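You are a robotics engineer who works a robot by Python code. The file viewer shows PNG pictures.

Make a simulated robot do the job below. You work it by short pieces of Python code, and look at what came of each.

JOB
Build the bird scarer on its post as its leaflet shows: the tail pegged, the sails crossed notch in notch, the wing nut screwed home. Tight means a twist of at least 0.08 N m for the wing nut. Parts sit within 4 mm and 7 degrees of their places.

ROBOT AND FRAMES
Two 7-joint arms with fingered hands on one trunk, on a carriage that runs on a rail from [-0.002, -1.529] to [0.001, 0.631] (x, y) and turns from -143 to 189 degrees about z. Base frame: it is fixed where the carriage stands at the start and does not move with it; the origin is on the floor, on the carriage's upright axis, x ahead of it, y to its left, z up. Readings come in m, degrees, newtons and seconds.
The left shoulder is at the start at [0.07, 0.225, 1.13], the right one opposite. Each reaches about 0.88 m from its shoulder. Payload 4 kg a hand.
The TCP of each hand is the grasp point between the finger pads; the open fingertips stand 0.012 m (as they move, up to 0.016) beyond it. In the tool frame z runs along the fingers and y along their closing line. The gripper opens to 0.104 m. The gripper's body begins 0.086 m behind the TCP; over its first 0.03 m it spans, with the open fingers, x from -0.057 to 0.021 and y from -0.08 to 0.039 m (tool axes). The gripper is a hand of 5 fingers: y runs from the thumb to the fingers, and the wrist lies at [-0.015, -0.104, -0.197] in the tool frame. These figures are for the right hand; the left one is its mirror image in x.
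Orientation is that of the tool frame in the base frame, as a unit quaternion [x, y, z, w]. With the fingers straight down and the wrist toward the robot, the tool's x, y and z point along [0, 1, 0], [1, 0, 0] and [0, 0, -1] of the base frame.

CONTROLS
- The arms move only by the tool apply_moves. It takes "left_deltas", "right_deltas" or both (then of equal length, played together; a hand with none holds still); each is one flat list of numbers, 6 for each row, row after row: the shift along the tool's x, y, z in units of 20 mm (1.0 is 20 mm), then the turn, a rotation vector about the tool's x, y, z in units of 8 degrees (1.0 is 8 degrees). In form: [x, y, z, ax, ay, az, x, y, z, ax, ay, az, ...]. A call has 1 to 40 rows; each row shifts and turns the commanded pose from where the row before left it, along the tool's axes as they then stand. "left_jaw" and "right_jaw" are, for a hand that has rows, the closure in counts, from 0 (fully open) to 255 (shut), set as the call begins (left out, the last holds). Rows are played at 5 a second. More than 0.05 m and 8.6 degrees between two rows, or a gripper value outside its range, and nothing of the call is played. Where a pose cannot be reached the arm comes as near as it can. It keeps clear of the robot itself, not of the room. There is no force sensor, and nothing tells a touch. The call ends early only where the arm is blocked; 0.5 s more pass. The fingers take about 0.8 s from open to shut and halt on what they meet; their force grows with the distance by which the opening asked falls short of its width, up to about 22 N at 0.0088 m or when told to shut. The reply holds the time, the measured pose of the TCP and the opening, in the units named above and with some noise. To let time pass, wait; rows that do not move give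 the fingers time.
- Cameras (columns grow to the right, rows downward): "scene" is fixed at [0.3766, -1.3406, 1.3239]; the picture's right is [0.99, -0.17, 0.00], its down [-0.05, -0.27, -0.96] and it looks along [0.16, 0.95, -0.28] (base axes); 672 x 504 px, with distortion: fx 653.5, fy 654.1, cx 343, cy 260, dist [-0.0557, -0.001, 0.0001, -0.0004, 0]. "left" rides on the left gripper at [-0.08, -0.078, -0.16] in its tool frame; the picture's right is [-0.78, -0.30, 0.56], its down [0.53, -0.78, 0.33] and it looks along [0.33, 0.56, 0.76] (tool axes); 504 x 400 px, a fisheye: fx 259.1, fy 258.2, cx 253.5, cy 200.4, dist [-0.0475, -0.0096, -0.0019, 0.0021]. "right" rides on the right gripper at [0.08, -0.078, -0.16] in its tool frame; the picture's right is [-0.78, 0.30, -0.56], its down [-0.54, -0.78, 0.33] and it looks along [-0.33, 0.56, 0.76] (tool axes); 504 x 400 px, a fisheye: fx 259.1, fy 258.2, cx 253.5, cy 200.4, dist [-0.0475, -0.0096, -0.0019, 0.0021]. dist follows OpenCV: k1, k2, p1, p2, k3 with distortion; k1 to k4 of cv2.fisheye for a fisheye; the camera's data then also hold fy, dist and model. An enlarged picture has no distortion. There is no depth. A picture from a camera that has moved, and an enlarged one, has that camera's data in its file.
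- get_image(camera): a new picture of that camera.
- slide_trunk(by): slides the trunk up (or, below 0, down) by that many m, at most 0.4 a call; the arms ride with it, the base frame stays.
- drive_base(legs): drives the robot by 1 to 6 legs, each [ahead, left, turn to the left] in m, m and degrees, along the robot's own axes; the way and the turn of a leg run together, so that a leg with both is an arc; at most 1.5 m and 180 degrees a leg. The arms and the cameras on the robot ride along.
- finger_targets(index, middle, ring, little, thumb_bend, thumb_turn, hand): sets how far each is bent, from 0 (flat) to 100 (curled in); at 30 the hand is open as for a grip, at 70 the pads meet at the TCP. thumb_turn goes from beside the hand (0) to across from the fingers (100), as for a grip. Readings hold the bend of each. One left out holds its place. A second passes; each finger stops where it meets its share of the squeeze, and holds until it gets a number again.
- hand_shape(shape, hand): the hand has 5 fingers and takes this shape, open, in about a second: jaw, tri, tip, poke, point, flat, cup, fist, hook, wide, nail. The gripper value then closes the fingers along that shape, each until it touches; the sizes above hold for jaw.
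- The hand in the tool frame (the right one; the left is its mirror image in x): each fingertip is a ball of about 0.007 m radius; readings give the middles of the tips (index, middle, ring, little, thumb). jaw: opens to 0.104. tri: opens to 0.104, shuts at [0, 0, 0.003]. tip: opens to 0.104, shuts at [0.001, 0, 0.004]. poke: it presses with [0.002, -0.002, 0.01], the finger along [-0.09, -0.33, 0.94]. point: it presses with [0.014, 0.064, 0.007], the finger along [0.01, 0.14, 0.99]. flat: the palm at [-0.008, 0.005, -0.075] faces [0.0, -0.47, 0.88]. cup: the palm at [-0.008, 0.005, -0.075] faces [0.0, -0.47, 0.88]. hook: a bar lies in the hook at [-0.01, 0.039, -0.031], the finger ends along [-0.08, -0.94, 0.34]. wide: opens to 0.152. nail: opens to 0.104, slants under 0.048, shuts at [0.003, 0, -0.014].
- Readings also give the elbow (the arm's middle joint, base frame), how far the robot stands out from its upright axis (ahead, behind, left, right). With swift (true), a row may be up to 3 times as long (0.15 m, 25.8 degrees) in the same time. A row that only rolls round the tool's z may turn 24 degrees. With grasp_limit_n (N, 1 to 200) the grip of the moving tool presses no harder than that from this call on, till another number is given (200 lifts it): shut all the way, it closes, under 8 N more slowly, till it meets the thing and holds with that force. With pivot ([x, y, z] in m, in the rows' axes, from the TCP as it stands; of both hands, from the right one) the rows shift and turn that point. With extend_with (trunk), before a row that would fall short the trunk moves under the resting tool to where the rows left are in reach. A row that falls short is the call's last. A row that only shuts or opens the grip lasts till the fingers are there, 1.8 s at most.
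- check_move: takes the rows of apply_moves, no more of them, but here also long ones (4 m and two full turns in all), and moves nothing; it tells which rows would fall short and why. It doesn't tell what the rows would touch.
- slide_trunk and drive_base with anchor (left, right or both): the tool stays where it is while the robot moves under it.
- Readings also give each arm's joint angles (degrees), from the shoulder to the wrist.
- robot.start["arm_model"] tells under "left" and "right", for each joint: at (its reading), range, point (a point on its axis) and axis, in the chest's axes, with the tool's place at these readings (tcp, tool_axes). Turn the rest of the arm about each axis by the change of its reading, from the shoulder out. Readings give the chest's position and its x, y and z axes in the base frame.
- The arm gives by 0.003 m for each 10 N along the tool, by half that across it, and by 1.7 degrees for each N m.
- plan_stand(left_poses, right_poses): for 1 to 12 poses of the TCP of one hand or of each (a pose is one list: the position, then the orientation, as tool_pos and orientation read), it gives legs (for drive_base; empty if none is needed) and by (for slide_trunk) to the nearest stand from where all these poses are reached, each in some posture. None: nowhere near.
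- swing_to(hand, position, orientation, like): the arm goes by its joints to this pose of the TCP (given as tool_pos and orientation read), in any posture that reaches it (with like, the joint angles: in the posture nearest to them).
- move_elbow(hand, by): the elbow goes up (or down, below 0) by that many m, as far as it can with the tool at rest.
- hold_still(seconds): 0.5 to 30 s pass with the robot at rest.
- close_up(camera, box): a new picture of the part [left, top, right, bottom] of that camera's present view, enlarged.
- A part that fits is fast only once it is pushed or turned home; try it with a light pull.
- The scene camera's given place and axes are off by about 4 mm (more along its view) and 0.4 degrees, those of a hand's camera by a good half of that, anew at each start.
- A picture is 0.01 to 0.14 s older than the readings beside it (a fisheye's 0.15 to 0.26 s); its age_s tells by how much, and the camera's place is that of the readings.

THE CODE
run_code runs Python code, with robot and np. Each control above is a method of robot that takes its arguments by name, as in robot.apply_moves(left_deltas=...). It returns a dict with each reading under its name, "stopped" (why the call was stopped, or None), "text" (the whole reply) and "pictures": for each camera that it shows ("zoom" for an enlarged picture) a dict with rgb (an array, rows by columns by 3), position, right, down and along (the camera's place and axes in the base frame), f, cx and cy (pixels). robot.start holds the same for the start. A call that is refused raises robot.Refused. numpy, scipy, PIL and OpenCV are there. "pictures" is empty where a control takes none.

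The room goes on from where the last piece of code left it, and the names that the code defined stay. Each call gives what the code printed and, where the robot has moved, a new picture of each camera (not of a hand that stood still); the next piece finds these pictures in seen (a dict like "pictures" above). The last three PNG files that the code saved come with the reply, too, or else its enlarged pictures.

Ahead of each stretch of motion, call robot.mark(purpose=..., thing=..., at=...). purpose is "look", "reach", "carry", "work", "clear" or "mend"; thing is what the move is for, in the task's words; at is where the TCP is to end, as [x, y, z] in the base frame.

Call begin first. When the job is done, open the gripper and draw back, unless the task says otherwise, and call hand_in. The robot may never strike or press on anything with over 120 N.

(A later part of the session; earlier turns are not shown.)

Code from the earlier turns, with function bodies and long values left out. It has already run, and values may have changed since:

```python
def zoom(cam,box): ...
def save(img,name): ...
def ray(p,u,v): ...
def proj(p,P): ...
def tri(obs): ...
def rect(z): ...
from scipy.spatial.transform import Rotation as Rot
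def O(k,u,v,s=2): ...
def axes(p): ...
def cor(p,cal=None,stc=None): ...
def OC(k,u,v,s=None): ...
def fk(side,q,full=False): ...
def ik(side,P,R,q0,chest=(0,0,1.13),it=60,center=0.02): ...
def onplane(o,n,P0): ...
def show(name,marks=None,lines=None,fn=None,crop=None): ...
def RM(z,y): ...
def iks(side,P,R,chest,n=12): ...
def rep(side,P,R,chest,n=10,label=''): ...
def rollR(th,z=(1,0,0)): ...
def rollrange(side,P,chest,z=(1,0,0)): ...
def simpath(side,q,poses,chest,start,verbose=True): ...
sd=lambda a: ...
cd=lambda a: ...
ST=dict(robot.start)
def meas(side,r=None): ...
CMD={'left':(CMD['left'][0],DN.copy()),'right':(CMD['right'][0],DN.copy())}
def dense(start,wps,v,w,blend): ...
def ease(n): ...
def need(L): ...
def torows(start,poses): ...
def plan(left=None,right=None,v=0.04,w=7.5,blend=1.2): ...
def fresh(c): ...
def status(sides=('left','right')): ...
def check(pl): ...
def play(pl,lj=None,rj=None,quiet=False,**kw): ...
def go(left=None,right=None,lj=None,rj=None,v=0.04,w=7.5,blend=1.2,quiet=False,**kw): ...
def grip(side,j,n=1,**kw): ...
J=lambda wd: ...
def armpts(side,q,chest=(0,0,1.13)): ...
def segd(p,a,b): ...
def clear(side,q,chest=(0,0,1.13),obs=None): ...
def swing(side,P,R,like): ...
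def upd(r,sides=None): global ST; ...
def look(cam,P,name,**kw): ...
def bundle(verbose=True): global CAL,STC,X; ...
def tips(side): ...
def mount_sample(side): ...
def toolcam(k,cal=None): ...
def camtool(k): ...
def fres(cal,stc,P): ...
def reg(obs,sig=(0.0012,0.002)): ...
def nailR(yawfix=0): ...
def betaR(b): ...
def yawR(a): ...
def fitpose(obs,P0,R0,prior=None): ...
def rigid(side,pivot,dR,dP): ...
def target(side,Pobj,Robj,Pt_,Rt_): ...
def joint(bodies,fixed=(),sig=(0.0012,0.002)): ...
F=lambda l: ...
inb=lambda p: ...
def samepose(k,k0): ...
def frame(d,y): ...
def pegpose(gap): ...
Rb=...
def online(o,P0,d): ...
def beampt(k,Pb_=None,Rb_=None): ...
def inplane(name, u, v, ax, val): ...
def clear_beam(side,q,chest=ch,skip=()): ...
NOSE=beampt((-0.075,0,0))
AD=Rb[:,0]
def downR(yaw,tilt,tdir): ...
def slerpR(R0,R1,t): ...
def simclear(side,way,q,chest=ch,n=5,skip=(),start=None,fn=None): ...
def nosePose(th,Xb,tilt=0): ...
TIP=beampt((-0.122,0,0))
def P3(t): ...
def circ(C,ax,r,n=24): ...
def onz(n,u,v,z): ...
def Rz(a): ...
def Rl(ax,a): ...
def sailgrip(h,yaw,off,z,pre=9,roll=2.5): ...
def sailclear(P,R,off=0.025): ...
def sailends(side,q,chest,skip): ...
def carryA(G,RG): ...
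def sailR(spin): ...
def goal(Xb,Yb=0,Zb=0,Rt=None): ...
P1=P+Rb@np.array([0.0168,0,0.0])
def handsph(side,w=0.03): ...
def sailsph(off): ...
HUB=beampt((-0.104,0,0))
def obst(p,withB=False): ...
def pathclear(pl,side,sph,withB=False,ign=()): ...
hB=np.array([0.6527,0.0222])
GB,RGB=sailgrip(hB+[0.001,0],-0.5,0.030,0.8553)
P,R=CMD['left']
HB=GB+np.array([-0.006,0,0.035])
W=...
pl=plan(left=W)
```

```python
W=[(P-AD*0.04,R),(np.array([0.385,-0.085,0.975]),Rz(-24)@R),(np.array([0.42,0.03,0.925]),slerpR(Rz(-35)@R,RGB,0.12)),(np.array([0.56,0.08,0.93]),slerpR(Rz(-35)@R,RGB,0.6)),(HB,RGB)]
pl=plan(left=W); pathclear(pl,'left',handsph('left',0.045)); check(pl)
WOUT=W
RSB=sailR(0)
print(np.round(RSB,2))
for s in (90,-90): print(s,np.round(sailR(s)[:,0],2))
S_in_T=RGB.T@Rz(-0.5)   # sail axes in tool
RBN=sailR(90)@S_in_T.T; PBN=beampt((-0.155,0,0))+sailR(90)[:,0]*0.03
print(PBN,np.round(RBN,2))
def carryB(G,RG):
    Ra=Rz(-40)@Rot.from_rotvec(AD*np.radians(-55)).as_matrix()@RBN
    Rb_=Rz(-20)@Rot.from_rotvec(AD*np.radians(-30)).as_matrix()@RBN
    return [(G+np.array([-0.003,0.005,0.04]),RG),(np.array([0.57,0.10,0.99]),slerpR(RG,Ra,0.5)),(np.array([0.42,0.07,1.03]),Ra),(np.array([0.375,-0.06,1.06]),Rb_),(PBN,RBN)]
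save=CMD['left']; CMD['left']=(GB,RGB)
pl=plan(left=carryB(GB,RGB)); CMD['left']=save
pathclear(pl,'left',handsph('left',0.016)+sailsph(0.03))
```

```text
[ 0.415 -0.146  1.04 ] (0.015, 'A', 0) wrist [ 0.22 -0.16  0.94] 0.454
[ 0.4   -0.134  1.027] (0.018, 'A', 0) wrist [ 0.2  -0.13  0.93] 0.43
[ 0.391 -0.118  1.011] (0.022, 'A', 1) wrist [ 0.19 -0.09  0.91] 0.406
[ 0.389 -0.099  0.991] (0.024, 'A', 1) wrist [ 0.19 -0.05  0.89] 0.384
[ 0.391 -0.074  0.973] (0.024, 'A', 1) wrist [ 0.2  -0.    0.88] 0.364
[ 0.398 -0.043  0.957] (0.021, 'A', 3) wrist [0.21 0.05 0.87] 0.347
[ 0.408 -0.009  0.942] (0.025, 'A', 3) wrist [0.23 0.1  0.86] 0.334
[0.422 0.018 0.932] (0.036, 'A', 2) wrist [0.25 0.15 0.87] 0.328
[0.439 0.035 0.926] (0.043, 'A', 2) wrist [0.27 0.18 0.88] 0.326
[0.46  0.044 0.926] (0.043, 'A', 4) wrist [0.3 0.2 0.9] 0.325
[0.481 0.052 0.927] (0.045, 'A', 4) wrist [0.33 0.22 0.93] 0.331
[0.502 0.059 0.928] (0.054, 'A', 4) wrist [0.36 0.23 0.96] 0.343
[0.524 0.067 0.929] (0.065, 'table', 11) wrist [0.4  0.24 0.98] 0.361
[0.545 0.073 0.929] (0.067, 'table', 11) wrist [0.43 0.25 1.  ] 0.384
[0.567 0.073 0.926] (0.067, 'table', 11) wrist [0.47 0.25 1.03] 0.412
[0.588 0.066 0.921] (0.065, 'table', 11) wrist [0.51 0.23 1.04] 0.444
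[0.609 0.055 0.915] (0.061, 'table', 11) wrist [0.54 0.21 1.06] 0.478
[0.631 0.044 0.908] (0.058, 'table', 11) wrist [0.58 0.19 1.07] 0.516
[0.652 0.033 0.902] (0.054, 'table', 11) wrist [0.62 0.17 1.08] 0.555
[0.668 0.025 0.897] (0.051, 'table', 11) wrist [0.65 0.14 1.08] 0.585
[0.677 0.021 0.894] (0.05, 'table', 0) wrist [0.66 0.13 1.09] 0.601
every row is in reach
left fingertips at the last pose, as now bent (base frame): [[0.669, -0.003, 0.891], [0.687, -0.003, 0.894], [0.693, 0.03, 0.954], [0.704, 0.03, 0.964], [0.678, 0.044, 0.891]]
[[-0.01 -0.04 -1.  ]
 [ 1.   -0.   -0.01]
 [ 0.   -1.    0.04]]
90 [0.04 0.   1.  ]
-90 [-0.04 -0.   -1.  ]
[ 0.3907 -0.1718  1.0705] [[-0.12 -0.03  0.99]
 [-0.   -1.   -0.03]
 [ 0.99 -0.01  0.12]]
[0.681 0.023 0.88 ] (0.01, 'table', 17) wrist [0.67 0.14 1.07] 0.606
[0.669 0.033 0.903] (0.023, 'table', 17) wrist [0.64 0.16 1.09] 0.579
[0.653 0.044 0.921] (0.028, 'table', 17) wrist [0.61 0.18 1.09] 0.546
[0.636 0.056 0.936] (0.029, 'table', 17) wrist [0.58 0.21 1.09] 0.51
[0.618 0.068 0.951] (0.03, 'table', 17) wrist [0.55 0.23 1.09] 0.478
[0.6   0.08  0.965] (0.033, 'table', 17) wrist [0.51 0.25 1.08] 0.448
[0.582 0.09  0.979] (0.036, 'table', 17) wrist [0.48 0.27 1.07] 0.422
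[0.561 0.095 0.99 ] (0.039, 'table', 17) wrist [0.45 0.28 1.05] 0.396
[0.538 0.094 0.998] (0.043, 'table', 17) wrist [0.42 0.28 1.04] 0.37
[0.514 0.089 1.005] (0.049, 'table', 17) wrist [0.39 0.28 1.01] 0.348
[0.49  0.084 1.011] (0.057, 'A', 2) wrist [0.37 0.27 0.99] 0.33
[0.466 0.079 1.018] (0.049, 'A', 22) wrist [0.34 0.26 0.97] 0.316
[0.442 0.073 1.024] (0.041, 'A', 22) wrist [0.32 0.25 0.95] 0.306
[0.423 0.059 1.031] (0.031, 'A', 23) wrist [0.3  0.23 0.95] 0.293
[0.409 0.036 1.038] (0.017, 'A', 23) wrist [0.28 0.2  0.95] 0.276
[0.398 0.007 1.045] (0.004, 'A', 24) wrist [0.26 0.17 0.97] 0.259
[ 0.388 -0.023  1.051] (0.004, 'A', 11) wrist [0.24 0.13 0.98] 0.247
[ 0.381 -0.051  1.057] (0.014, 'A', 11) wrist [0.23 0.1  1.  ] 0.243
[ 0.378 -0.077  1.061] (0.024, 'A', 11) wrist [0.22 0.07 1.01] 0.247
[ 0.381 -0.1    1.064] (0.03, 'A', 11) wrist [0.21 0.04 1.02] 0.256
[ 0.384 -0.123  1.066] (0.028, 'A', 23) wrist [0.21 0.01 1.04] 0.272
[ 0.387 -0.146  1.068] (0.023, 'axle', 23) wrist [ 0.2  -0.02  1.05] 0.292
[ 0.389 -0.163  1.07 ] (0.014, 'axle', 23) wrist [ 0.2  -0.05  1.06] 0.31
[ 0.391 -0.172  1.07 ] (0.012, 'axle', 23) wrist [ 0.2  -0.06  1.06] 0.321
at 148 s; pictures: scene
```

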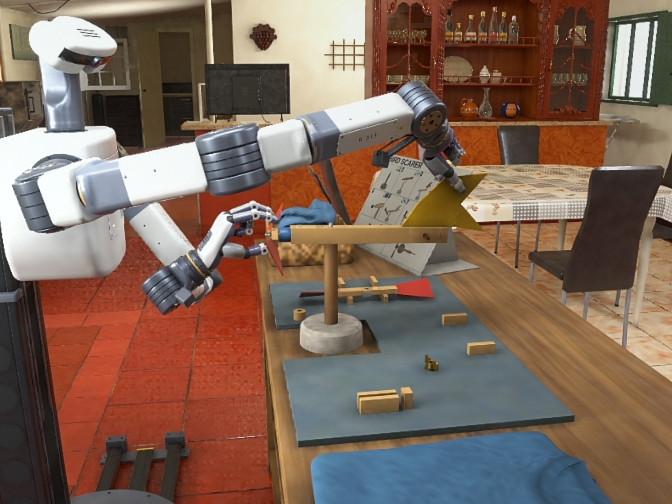

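```python
robot.mark(purpose='reach',thing='second sail',at=[float(v) for v in GB])
go(left=WOUT,lj=J(0.045),grasp_limit_n=11)
look('left',np.array([hB[0]+0.015,hB[1],0.86]),'sb1',mag=3)
look('scene',np.array([hB[0]+0.01,hB[1],0.86]),'sb1s',mag=6,marks=tips('left'))
look('scene',TIP,'sa17s',mag=6)
```

```text
left P [0.6769 0.0205 0.8958] dP mm [-0.2 -0.1  1.5] dR [-0.2  0.  -0.1] w 0.0419 q [ 85.  18. -88.  56. 116. -59. -65.] elb [0.3989, 0.3142, 1.1024]
t 152.6 chest [-0.0006, 0.0009, 1.1299] stopped None
at 153 s; pictures: scene, left, sb1.png, sb1s.png, sa17s.png
```

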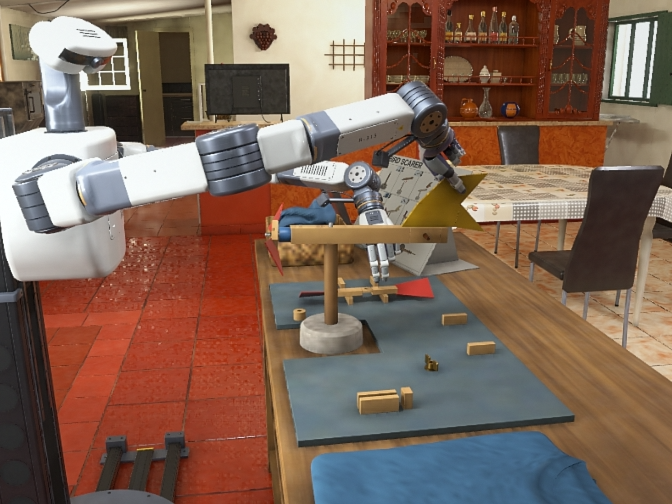

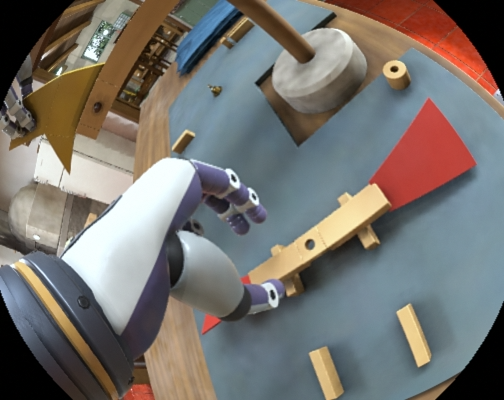

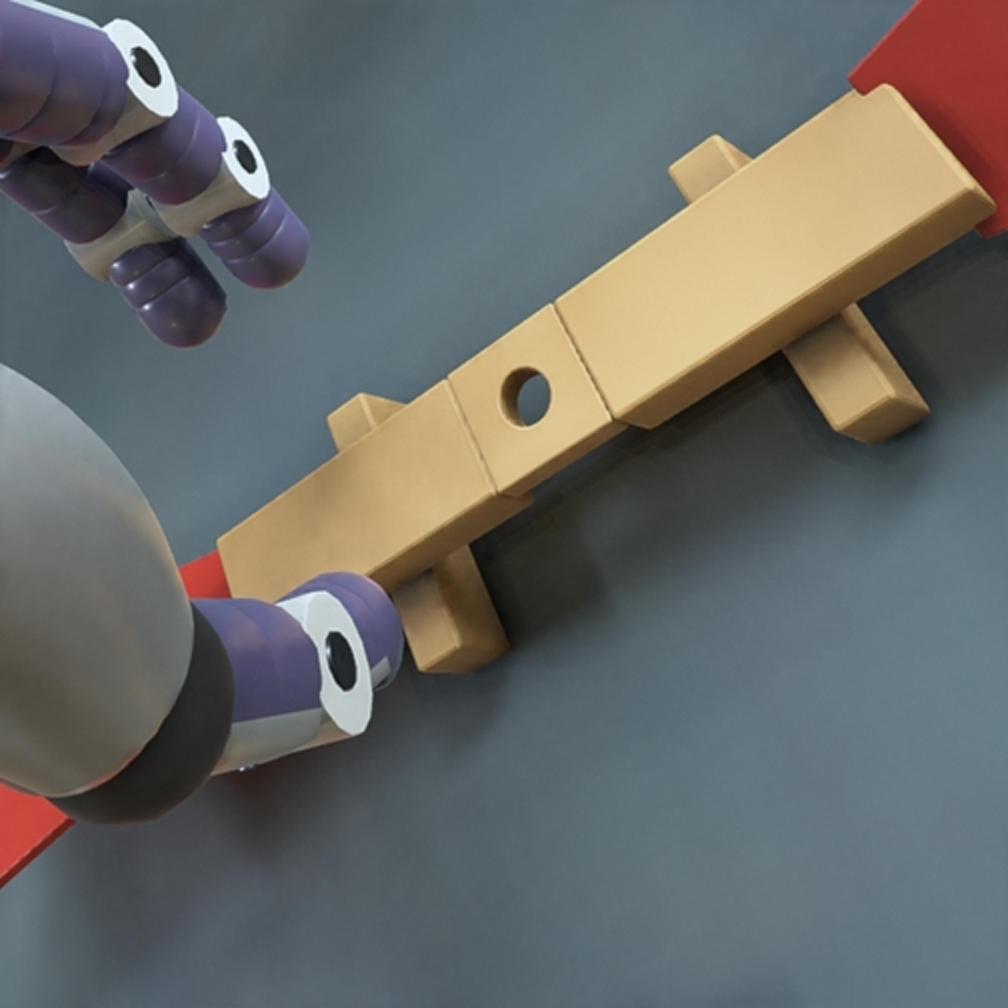

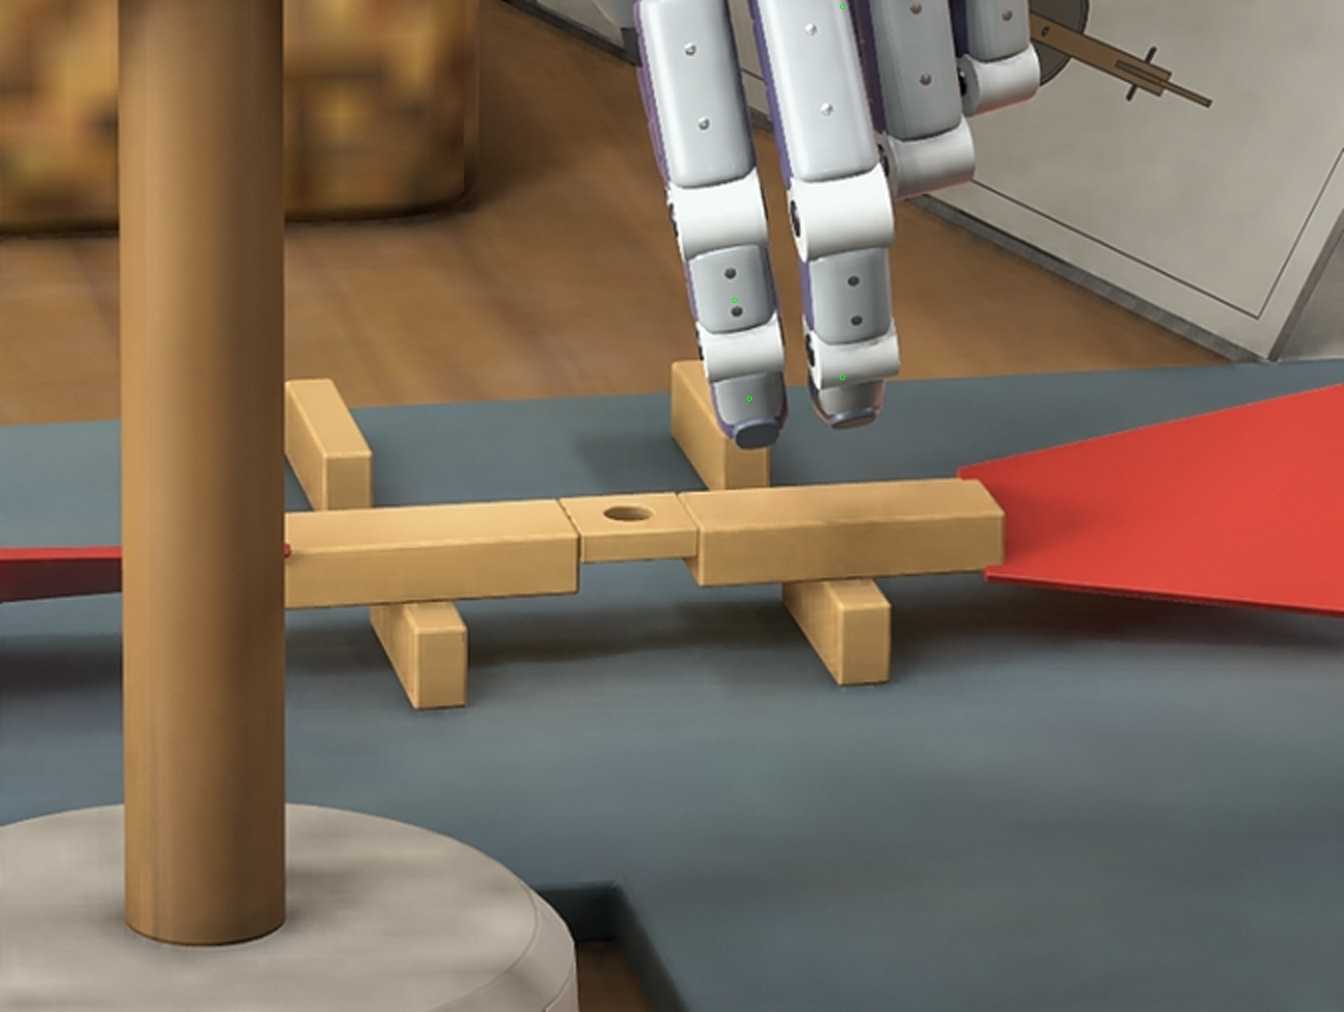

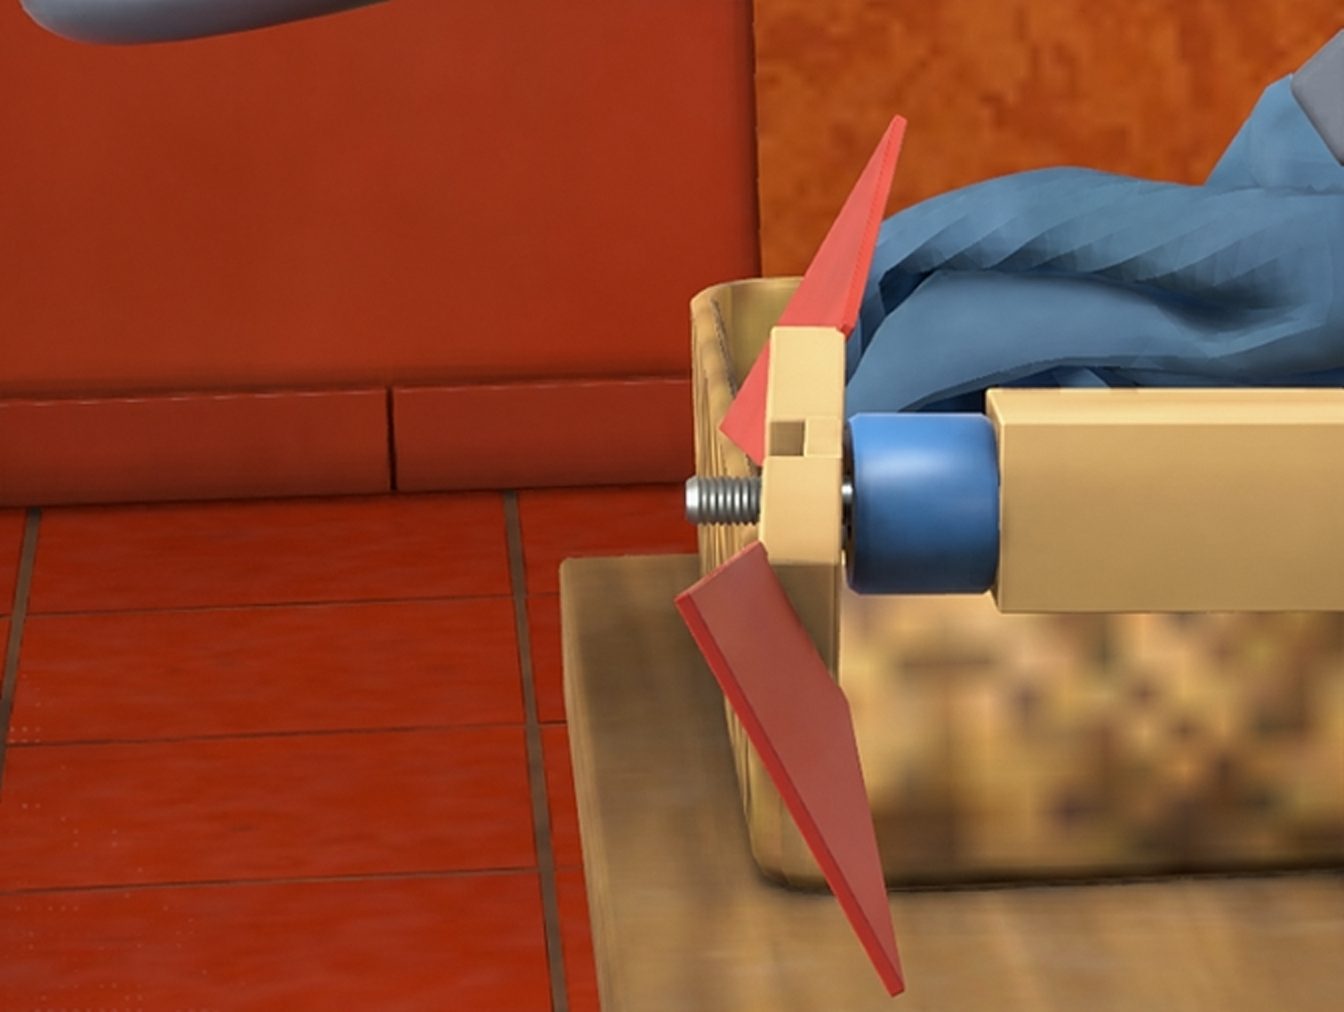

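```python
h=onz('sb1',525,397,0.8598); print(h)
a=onz('sb1',218,541,0.8598); b=onz('sb1',884,83,0.8598); print(a,b,np.degrees(np.arctan2(*(a-b)[[1,0]])))
print(onz('sb1',326,418,0.8478),onz('sb1',361,392,0.8478))
print(P3(tri([OC('sb1',525,397),OC('sb1s',628,513)])))
yawB=np.degrees(np.arctan2(*(a-b)[[1,0]]))
GB,RGB=sailgrip((h[0]+0.0005,h[1]),yawB,0.030,0.8552)
GB=GB-RGB[:,1]*0.001
robot.mark(purpose='reach',thing='second sail',at=[float(v) for v in GB])
go(left=[(GB+np.array([0,0,0.015]),RGB),(GB,RGB)],v=0.012,blend=0.6)
print(tips('left'))
look('left',np.array([hB[0]+0.02,hB[1],0.86]),'sb2',mag=4)
look('scene',np.array([hB[0]+0.01,hB[1],0.86]),'sb2s',mag=6,marks=tips('left'))
```

```text
[0.6525 0.0243 0.8598]
[0.7219 0.014  0.8598] [0.5831 0.0155 0.8598] -0.605654802884293
[ 0.6974 -0.0003  0.8478] [ 0.6879 -0.0004  0.8478]
[0.6528 0.024  0.8589]
left P [0.683  0.0239 0.8604] dP mm [0.6 0.2 1.2] dR [-0.2 -0.1  0.1] w 0.0419 q [ 82.  17. -89.  52. 117. -58. -70.] elb [0.3954, 0.3046, 1.0845]
t 153.9 chest [0.001, 0.0003, 1.1316] stopped None
[array([ 0.6743, -0.0067,  0.856 ]), array([ 0.6922, -0.0051,  0.8586]), array([0.6994, 0.0332, 0.9183]), array([0.7096, 0.0342, 0.927 ]), array([0.6844, 0.054 , 0.8559])]
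at 154 s; pictures: scene, left, sb2.png, sb2s.png
```

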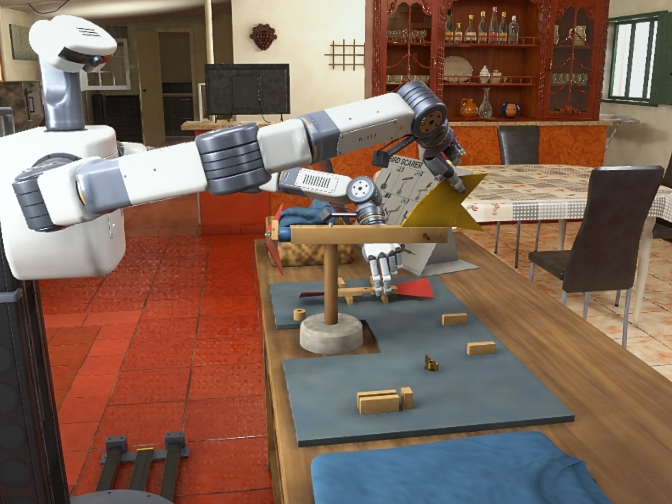

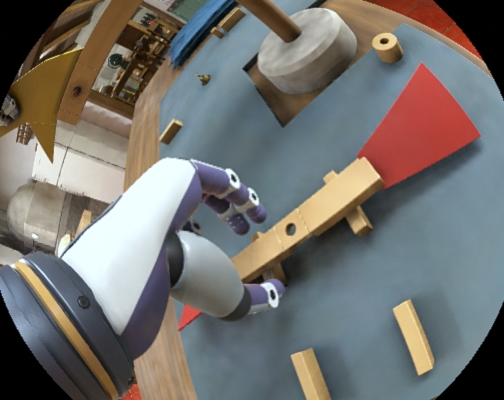

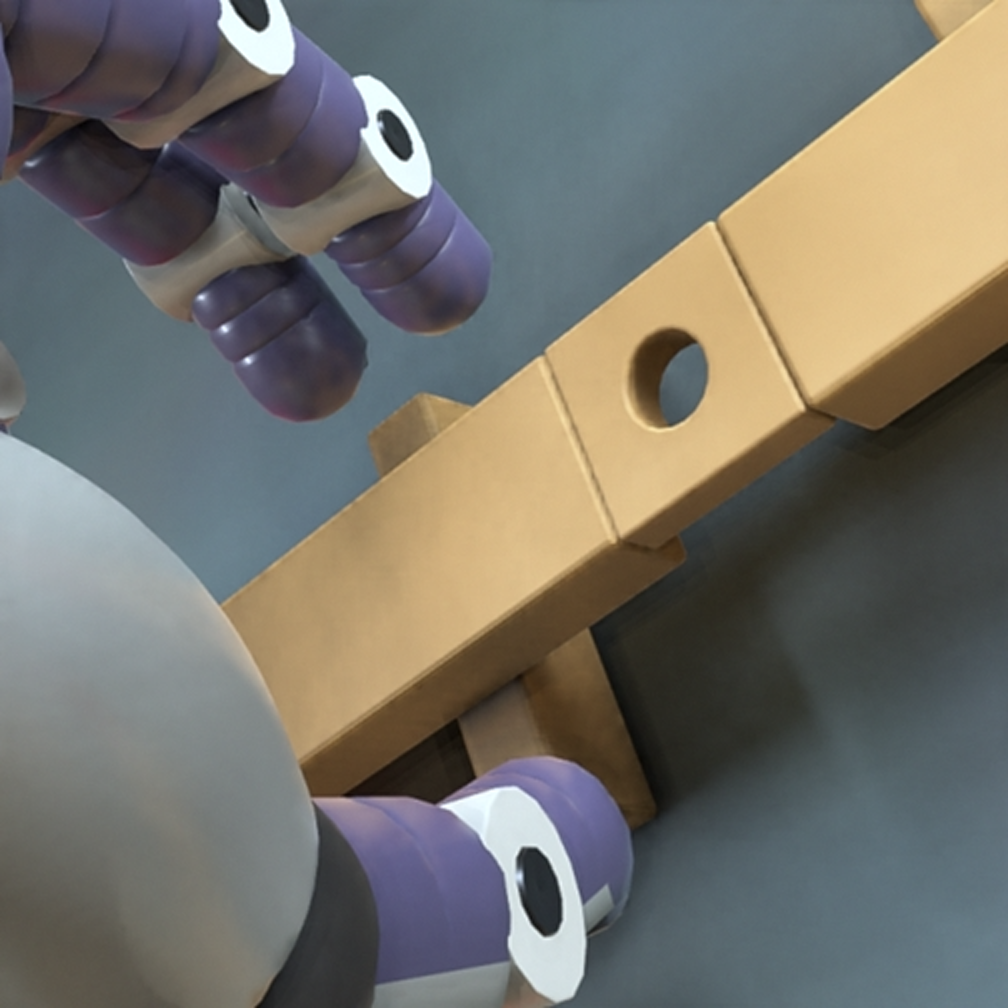

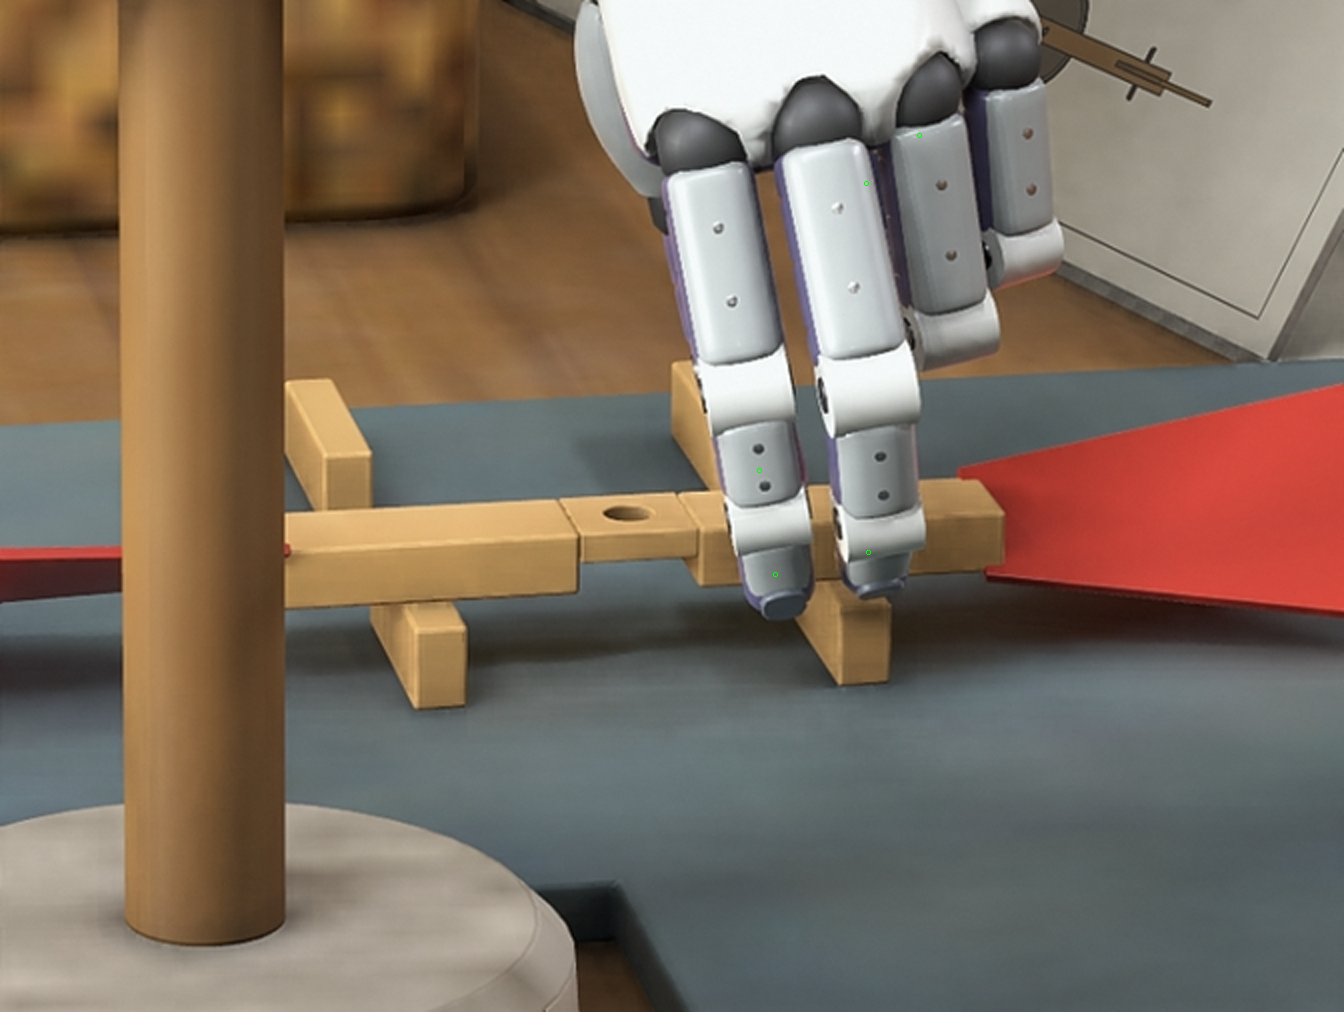

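```python
grip('left',255,grasp_limit_n=11)
print(ST['left_fingertips'],tips('left'))
look('left',np.array([hB[0]+0.02,hB[1],0.86]),'sb3',mag=4)
from scipy.optimize import least_squares
def segdv(p,a,b):
    t=np.clip((p-a)@(b-a)/((b-a)@(b-a)),0,1); return np.linalg.norm(p-a-t[:,None]*(b-a),axis=1)
def obstv(p,withB=False):
    D=[segdv(p,beampt((-0.09,0,0)),beampt((0.225,0,0)))-0.019,segdv(p,TIP,NOSE)-0.004,
       segdv(p,np.array([0.5444,-0.1695,0.86]),np.array([0.5444,-0.1695,1.03]))-0.013,
       np.hypot(np.maximum(0,np.hypot(p[:,0]-0.5444,p[:,1]+0.1695)-0.063),np.maximum(0,p[:,2]-0.86)),
       np.linalg.norm(p-[0.493,-0.069,0.84],axis=1)-0.018,
       np.hypot(np.maximum(0,0.42-p[:,0]),np.maximum(0,p[:,2]-0.831))+0.01,
       np.hypot(np.maximum(0,p[:,0]-0.115),np.maximum(0,abs(p[:,1])-0.17))+0.005]
    for ax in ((Rb[:,1],Rb[:,2]) if withB else (Rb[:,1],)):
        s=np.clip((p-HUB)@ax,-0.14,0.14); D.append(np.linalg.norm(p-HUB-s[:,None]*ax,axis=1)-(0.013+0.24*np.maximum(0,abs(s)-0.07)))
    return np.min(D,axis=0)
def optpath(side,A,mids,B,sph,marg=0.028,dmin=0.30,withB=False,n=6):
    L=np.array([s[0] for s in sph]); rad=np.array([s[1] for s in sph]); sh=np.array([0.07,0.225 if side=='left' else -0.225,ST['chest position'][2]])
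    wl=np.array([0.015 if side=='left' else -0.015,-0.104,-0.197])
    def way(x): return [(m[0]+x[6*i:6*i+3],Rot.from_rotvec(x[6*i+3:6*i+6]).as_matrix()@m[1]) for i,m in enumerate(mids)]
    def res(x):
        W=[A]+way(x)+[B]; r=[]
        for (P0,R0),(P1,R1) in zip(W[:-1],W[1:]):
            rv=Rot.from_matrix(R1@R0.T).as_rotvec()
            r+=list((P1-P0)*0.05)+list(rv*0.012)
            for t in np.linspace(0,1,n+1)[1:]:
                P=P0+(P1-P0)*t; R=Rot.from_rotvec(rv*t).as_matrix()@R0
                c=obstv(P+L@R.T,withB)-rad
                r+=list(np.maximum(0,marg-c)); r.append(1.5*max(0,dmin-np.linalg.norm(P+R@wl-sh)))
        return np.array(r)
    s=least_squares(res,np.zeros(6*len(mids)),x_scale=np.tile([0.03]*3+[0.2]*3,len(mids)),max_nfev=60)
    return way(s.x)
S_in_T=RGB.T@Rz(yawB)
RBN=sailR(90)@S_in_T.T; PBN=beampt((-0.160,0,0))+sailR(90)[:,0]*0.03
W0=carryB(GB,RGB)
sphB=handsph('left',0.016)+sailsph(0.03)
mids=optpath('left',W0[0],W0[1:-1],W0[-1],sphB)
WB=[W0[0]]+mids+[W0[-1]]
for P_,R_ in WB: print(np.round(P_,3),'z',np.round(R_[:,2],2),'y',np.round(R_[:,1],2))
pl=plan(left=WB,v=0.045,w=8); pathclear(pl,'left',sphB); check(pl)
simclear('left',WB,ST['left_joint angles'],n=2,fn=lambda *a:'')
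```

```text
left P [0.6832 0.0242 0.8605] dP mm [0.8 0.5 1.3] dR [-0.2 -0.1  0.1] w 0.0157 q [ 82.  17. -89.  52. 117. -58. -70.] elb [0.3954, 0.3046, 1.0845]
t 155.7 chest [0.0011, 0.0004, 1.1316] stopped None
[[-0.0093, 0.0104, 0.004], [0.0093, 0.0089, 0.0039], [0.0252, -0.0071, -0.0567], [0.0366, -0.0079, -0.0627], [0.0005, -0.0228, 0.0033]] [array([0.6745, 0.0137, 0.8556]), array([0.6929, 0.015 , 0.8585]), array([0.6993, 0.0339, 0.9201]), array([0.7096, 0.0348, 0.9277]), array([0.6846, 0.0468, 0.8563])]
[0.679 0.029 0.899] z [ 0.16 -0.05 -0.99] y [-0.02 -1.    0.04]
[0.549 0.034 0.948] z [ 0.54 -0.34 -0.77] y [ 0.05 -0.9   0.43]
[0.433 0.041 0.931] z [ 0.92 -0.35 -0.19] y [-0.13 -0.72  0.68]
[ 0.351 -0.048  0.968] z [ 0.94 -0.15  0.31] y [-0.32 -0.7   0.64]
[ 0.386 -0.172  1.071] z [ 0.99 -0.03  0.12] y [-0.03 -1.   -0.01]
[0.68  0.027 0.882] (0.011, 'table', 17) wrist [0.67 0.14 1.07] 0.604
[0.658 0.029 0.903] (0.021, 'table', 17) wrist [0.63 0.15 1.09] 0.565
[0.631 0.031 0.917] (0.021, 'table', 17) wrist [0.58 0.17 1.09] 0.518
[0.601 0.032 0.929] (0.018, 'table', 17) wrist [0.53 0.18 1.08] 0.468
[0.571 0.033 0.939] (0.018, 'table', 17) wrist [0.48 0.19 1.07] 0.421
[0.545 0.035 0.944] (0.02, 'table', 17) wrist [0.44 0.2  1.05] 0.379
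[0.521 0.036 0.944] (0.02, 'table', 18) wrist [0.4  0.2  1.03] 0.346
[0.5   0.037 0.941] (0.018, 'table', 18) wrist [0.36 0.2  1.  ] 0.322
[0.478 0.038 0.937] (0.019, 'table', 19) wrist [0.33 0.2  0.97] 0.307
[0.456 0.039 0.935] (0.023, 'table', 19) wrist [0.3  0.2  0.94] 0.3
[0.435 0.033 0.935] (0.029, 'table', 19) wrist [0.27 0.19 0.92] 0.299
[0.414 0.019 0.94 ] (0.035, 'table', 19) wrist [0.25 0.16 0.9 ] 0.303
[ 0.394 -0.002  0.949] (0.029, 'A', 27) wrist [0.23 0.13 0.88] 0.312
[ 0.375 -0.023  0.958] (0.022, 'A', 28) wrist [0.21 0.1  0.87] 0.325
[ 0.362 -0.045  0.969] (0.022, 'A', 28) wrist [0.2  0.07 0.87] 0.332
[ 0.358 -0.066  0.983] (0.024, 'A', 28) wrist [0.2  0.05 0.88] 0.328
[ 0.362 -0.087  1.   ] (0.021, 'table', 17) wrist [0.19 0.03 0.92] 0.313
[ 0.368 -0.107  1.017] (0.017, 'table', 17) wrist [0.19 0.02 0.95] 0.302
[ 0.373 -0.128  1.034] (0.017, 'table', 17) wrist [ 0.19 -0.01  0.99] 0.299
[ 0.379 -0.148  1.051] (0.021, 'trunk', 15) wrist [ 0.19 -0.03  1.02] 0.304
[ 0.383 -0.164  1.064] (0.019, 'axle', 23) wrist [ 0.19 -0.05  1.05] 0.313
[ 0.386 -0.172  1.071] (0.017, 'axle', 23) wrist [ 0.19 -0.06  1.06] 0.319
every row is in reach
left fingertips at the last pose, as now bent (base frame): [[0.39, -0.183, 1.063], [0.388, -0.181, 1.08], [0.327, -0.164, 1.089], [0.319, -0.163, 1.099], [0.389, -0.149, 1.072]]
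[0.681 0.026 0.879] [ 80  18 -80  54 109 -62 -66] 0.0 
[0.679 0.029 0.899] [ 79  18 -74  56 104 -66 -64] 0.0 
[0.614 0.031 0.924] [ 71  36 -70  91  94 -47 -48] 0.0 
[0.549 0.034 0.948] [ 62  49 -69 115  72 -28 -28] 0.0 
[0.491 0.037 0.939] [ 29  51 -51 130  19 -18  -4] 0.0 
[0.433 0.041 0.931] [ -8  36 -31 133 -14   2  -6] 0.0 
[ 0.392 -0.004  0.95 ] [-20  17 -32 131 -27  14 -22] 0.0 
[ 0.351 -0.048  0.968] [-27   4 -36 124 -31  32 -42] 0.0 
[ 0.369 -0.11   1.02 ] [ -7   5 -58 133 -46 -16 -43] 0.0 
[ 0.386 -0.172  1.071] [ 22  -9 -72 129 -36 -65 -59] 0.0
at 156 s; pictures: scene, left, sb3.png
```

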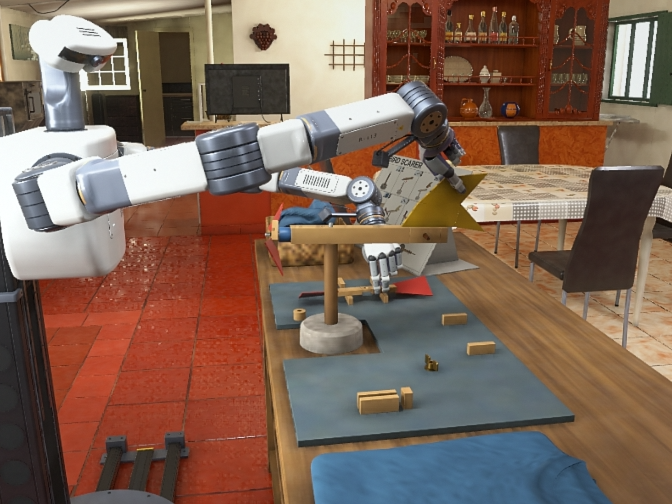

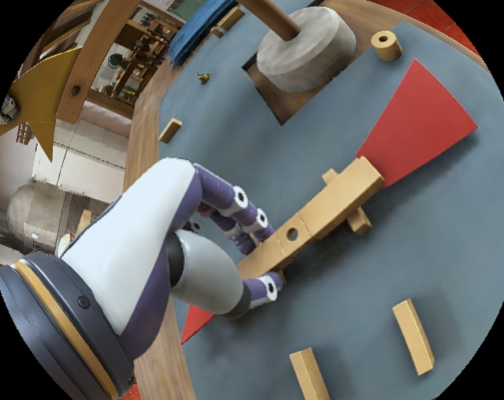

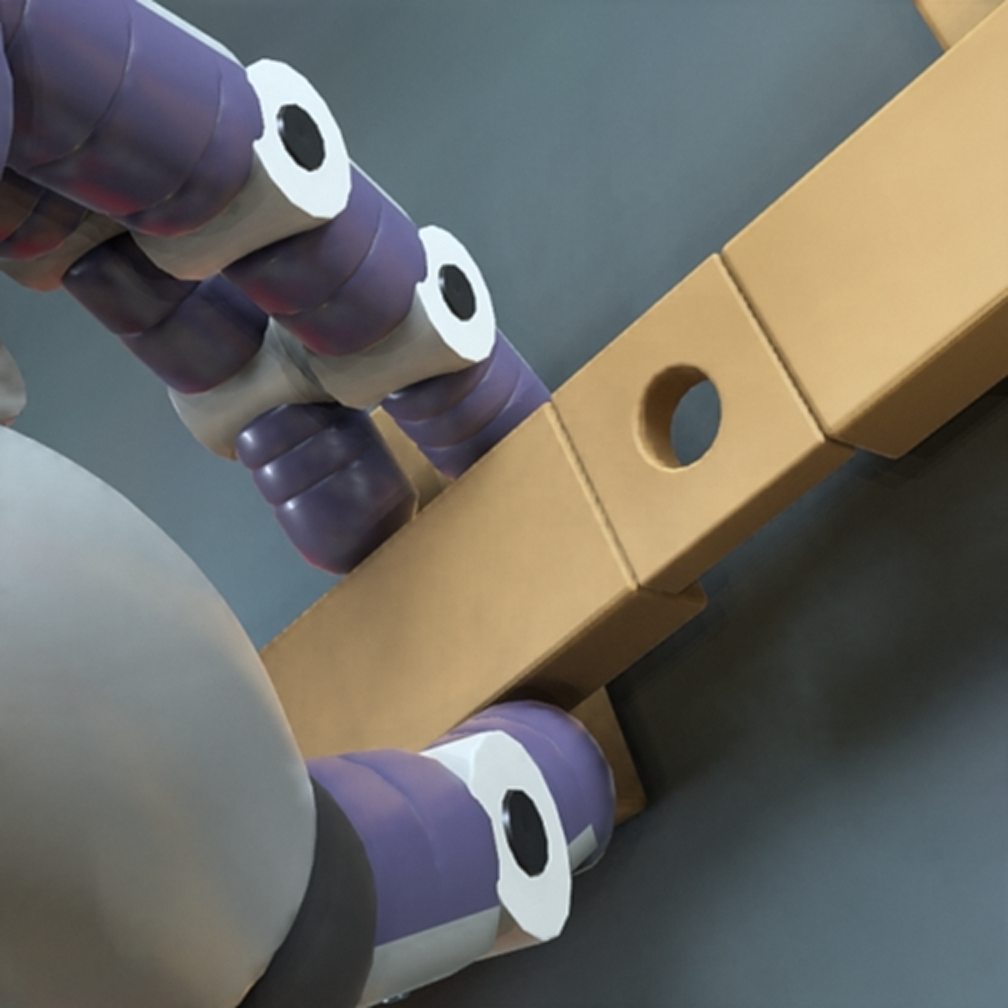

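```python
WB2=list(WB); WB2[1]=(WB[1][0]+np.array([0.005,0.015,0.015]),WB[1][1]); WB2[2]=(WB[2][0]+np.array([-0.003,0.008,0.003]),WB[2][1])
WB2[-1]=(WB[-1][0]+np.array([0.002,-0.004,0]),WB[-1][1])
pl=plan(left=WB2,v=0.042,w=7.5); pathclear(pl,'left',sphB); check(pl)
robot.mark(purpose='carry',thing='second sail',at=[0.437,-0.176,1.069])
try:
    play(pl)
except RuntimeError as e: print(e)
print(ST['left_fingertips'])
look('left',TIP-0.015*AD,'sb4',mag=3)
look('scene',TIP-0.01*AD,'sb4s',mag=6)
look('scene',TIP-0.01*AD,'sb4w',mag=2.4)
```

```text
[0.68  0.026 0.881] (0.01, 'table', 17) wrist [0.67 0.14 1.07] 0.605
[0.661 0.031 0.904] (0.023, 'table', 17) wrist [0.63 0.15 1.09] 0.569
[0.636 0.036 0.921] (0.027, 'table', 17) wrist [0.59 0.17 1.09] 0.525
[0.609 0.04  0.935] (0.027, 'table', 17) wrist [0.54 0.19 1.09] 0.477
[0.581 0.045 0.949] (0.029, 'table', 17) wrist [0.5  0.2  1.08] 0.432
[0.555 0.048 0.957] (0.029, 'table', 17) wrist [0.46 0.21 1.07] 0.39
[0.532 0.049 0.957] (0.027, 'table', 17) wrist [0.42 0.22 1.05] 0.355
[0.509 0.049 0.952] (0.024, 'table', 18) wrist [0.38 0.22 1.02] 0.328
[0.487 0.049 0.947] (0.023, 'table', 18) wrist [0.34 0.21 0.99] 0.308
[0.465 0.049 0.942] (0.025, 'table', 19) wrist [0.31 0.21 0.96] 0.297
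[0.443 0.046 0.938] (0.029, 'table', 19) wrist [0.28 0.2  0.93] 0.294
[0.423 0.035 0.939] (0.035, 'table', 19) wrist [0.26 0.18 0.91] 0.296
[0.404 0.017 0.945] (0.04, 'table', 18) wrist [0.24 0.16 0.89] 0.302
[ 0.385 -0.006  0.953] (0.027, 'A', 27) wrist [0.22 0.12 0.88] 0.313
[ 0.368 -0.029  0.962] (0.023, 'A', 28) wrist [0.21 0.09 0.87] 0.328
[ 0.359 -0.051  0.973] (0.024, 'A', 28) wrist [0.2  0.07 0.87] 0.333
[ 0.358 -0.072  0.987] (0.025, 'A', 28) wrist [0.2  0.05 0.89] 0.326
[ 0.364 -0.092  1.003] (0.02, 'table', 17) wrist [0.19 0.03 0.92] 0.312
[ 0.369 -0.112  1.019] (0.016, 'table', 17) wrist [0.19 0.01 0.96] 0.303
[ 0.375 -0.132  1.036] (0.017, 'table', 17) wrist [ 0.19 -0.01  0.99] 0.302
[ 0.381 -0.153  1.052] (0.022, 'table', 17) wrist [ 0.19 -0.04  1.02] 0.307
[ 0.385 -0.168  1.064] (0.017, 'axle', 23) wrist [ 0.19 -0.06  1.05] 0.317
[ 0.388 -0.176  1.071] (0.015, 'axle', 23) wrist [ 0.19 -0.07  1.06] 0.324
every row is in reach
left fingertips at the last pose, as now bent (base frame): [[0.393, -0.187, 1.063], [0.39, -0.185, 1.081], [0.329, -0.167, 1.089], [0.321, -0.166, 1.099], [0.391, -0.153, 1.072]]
left P [ 0.3873 -0.1767  1.0694] dP mm [-0.4 -0.8 -1.3] dR [ 0.2 -0.2  0.1] w 0.0126 q [ 27.  -8. -74. 128. -36. -68. -54.] elb [0.2251, 0.1557, 0.8359]
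t 161.5 chest [0.0009, 0.0, 1.1296] stopped None
[[-0.0092, 0.0098, 0.0043], [0.0088, 0.0084, 0.004], [0.0247, -0.0037, -0.065], [0.0364, -0.0052, -0.0699], [0.0005, -0.0228, 0.0033]]
at 162 s; pictures: scene, left, sb4.png, sb4s.png, sb4w.png
```

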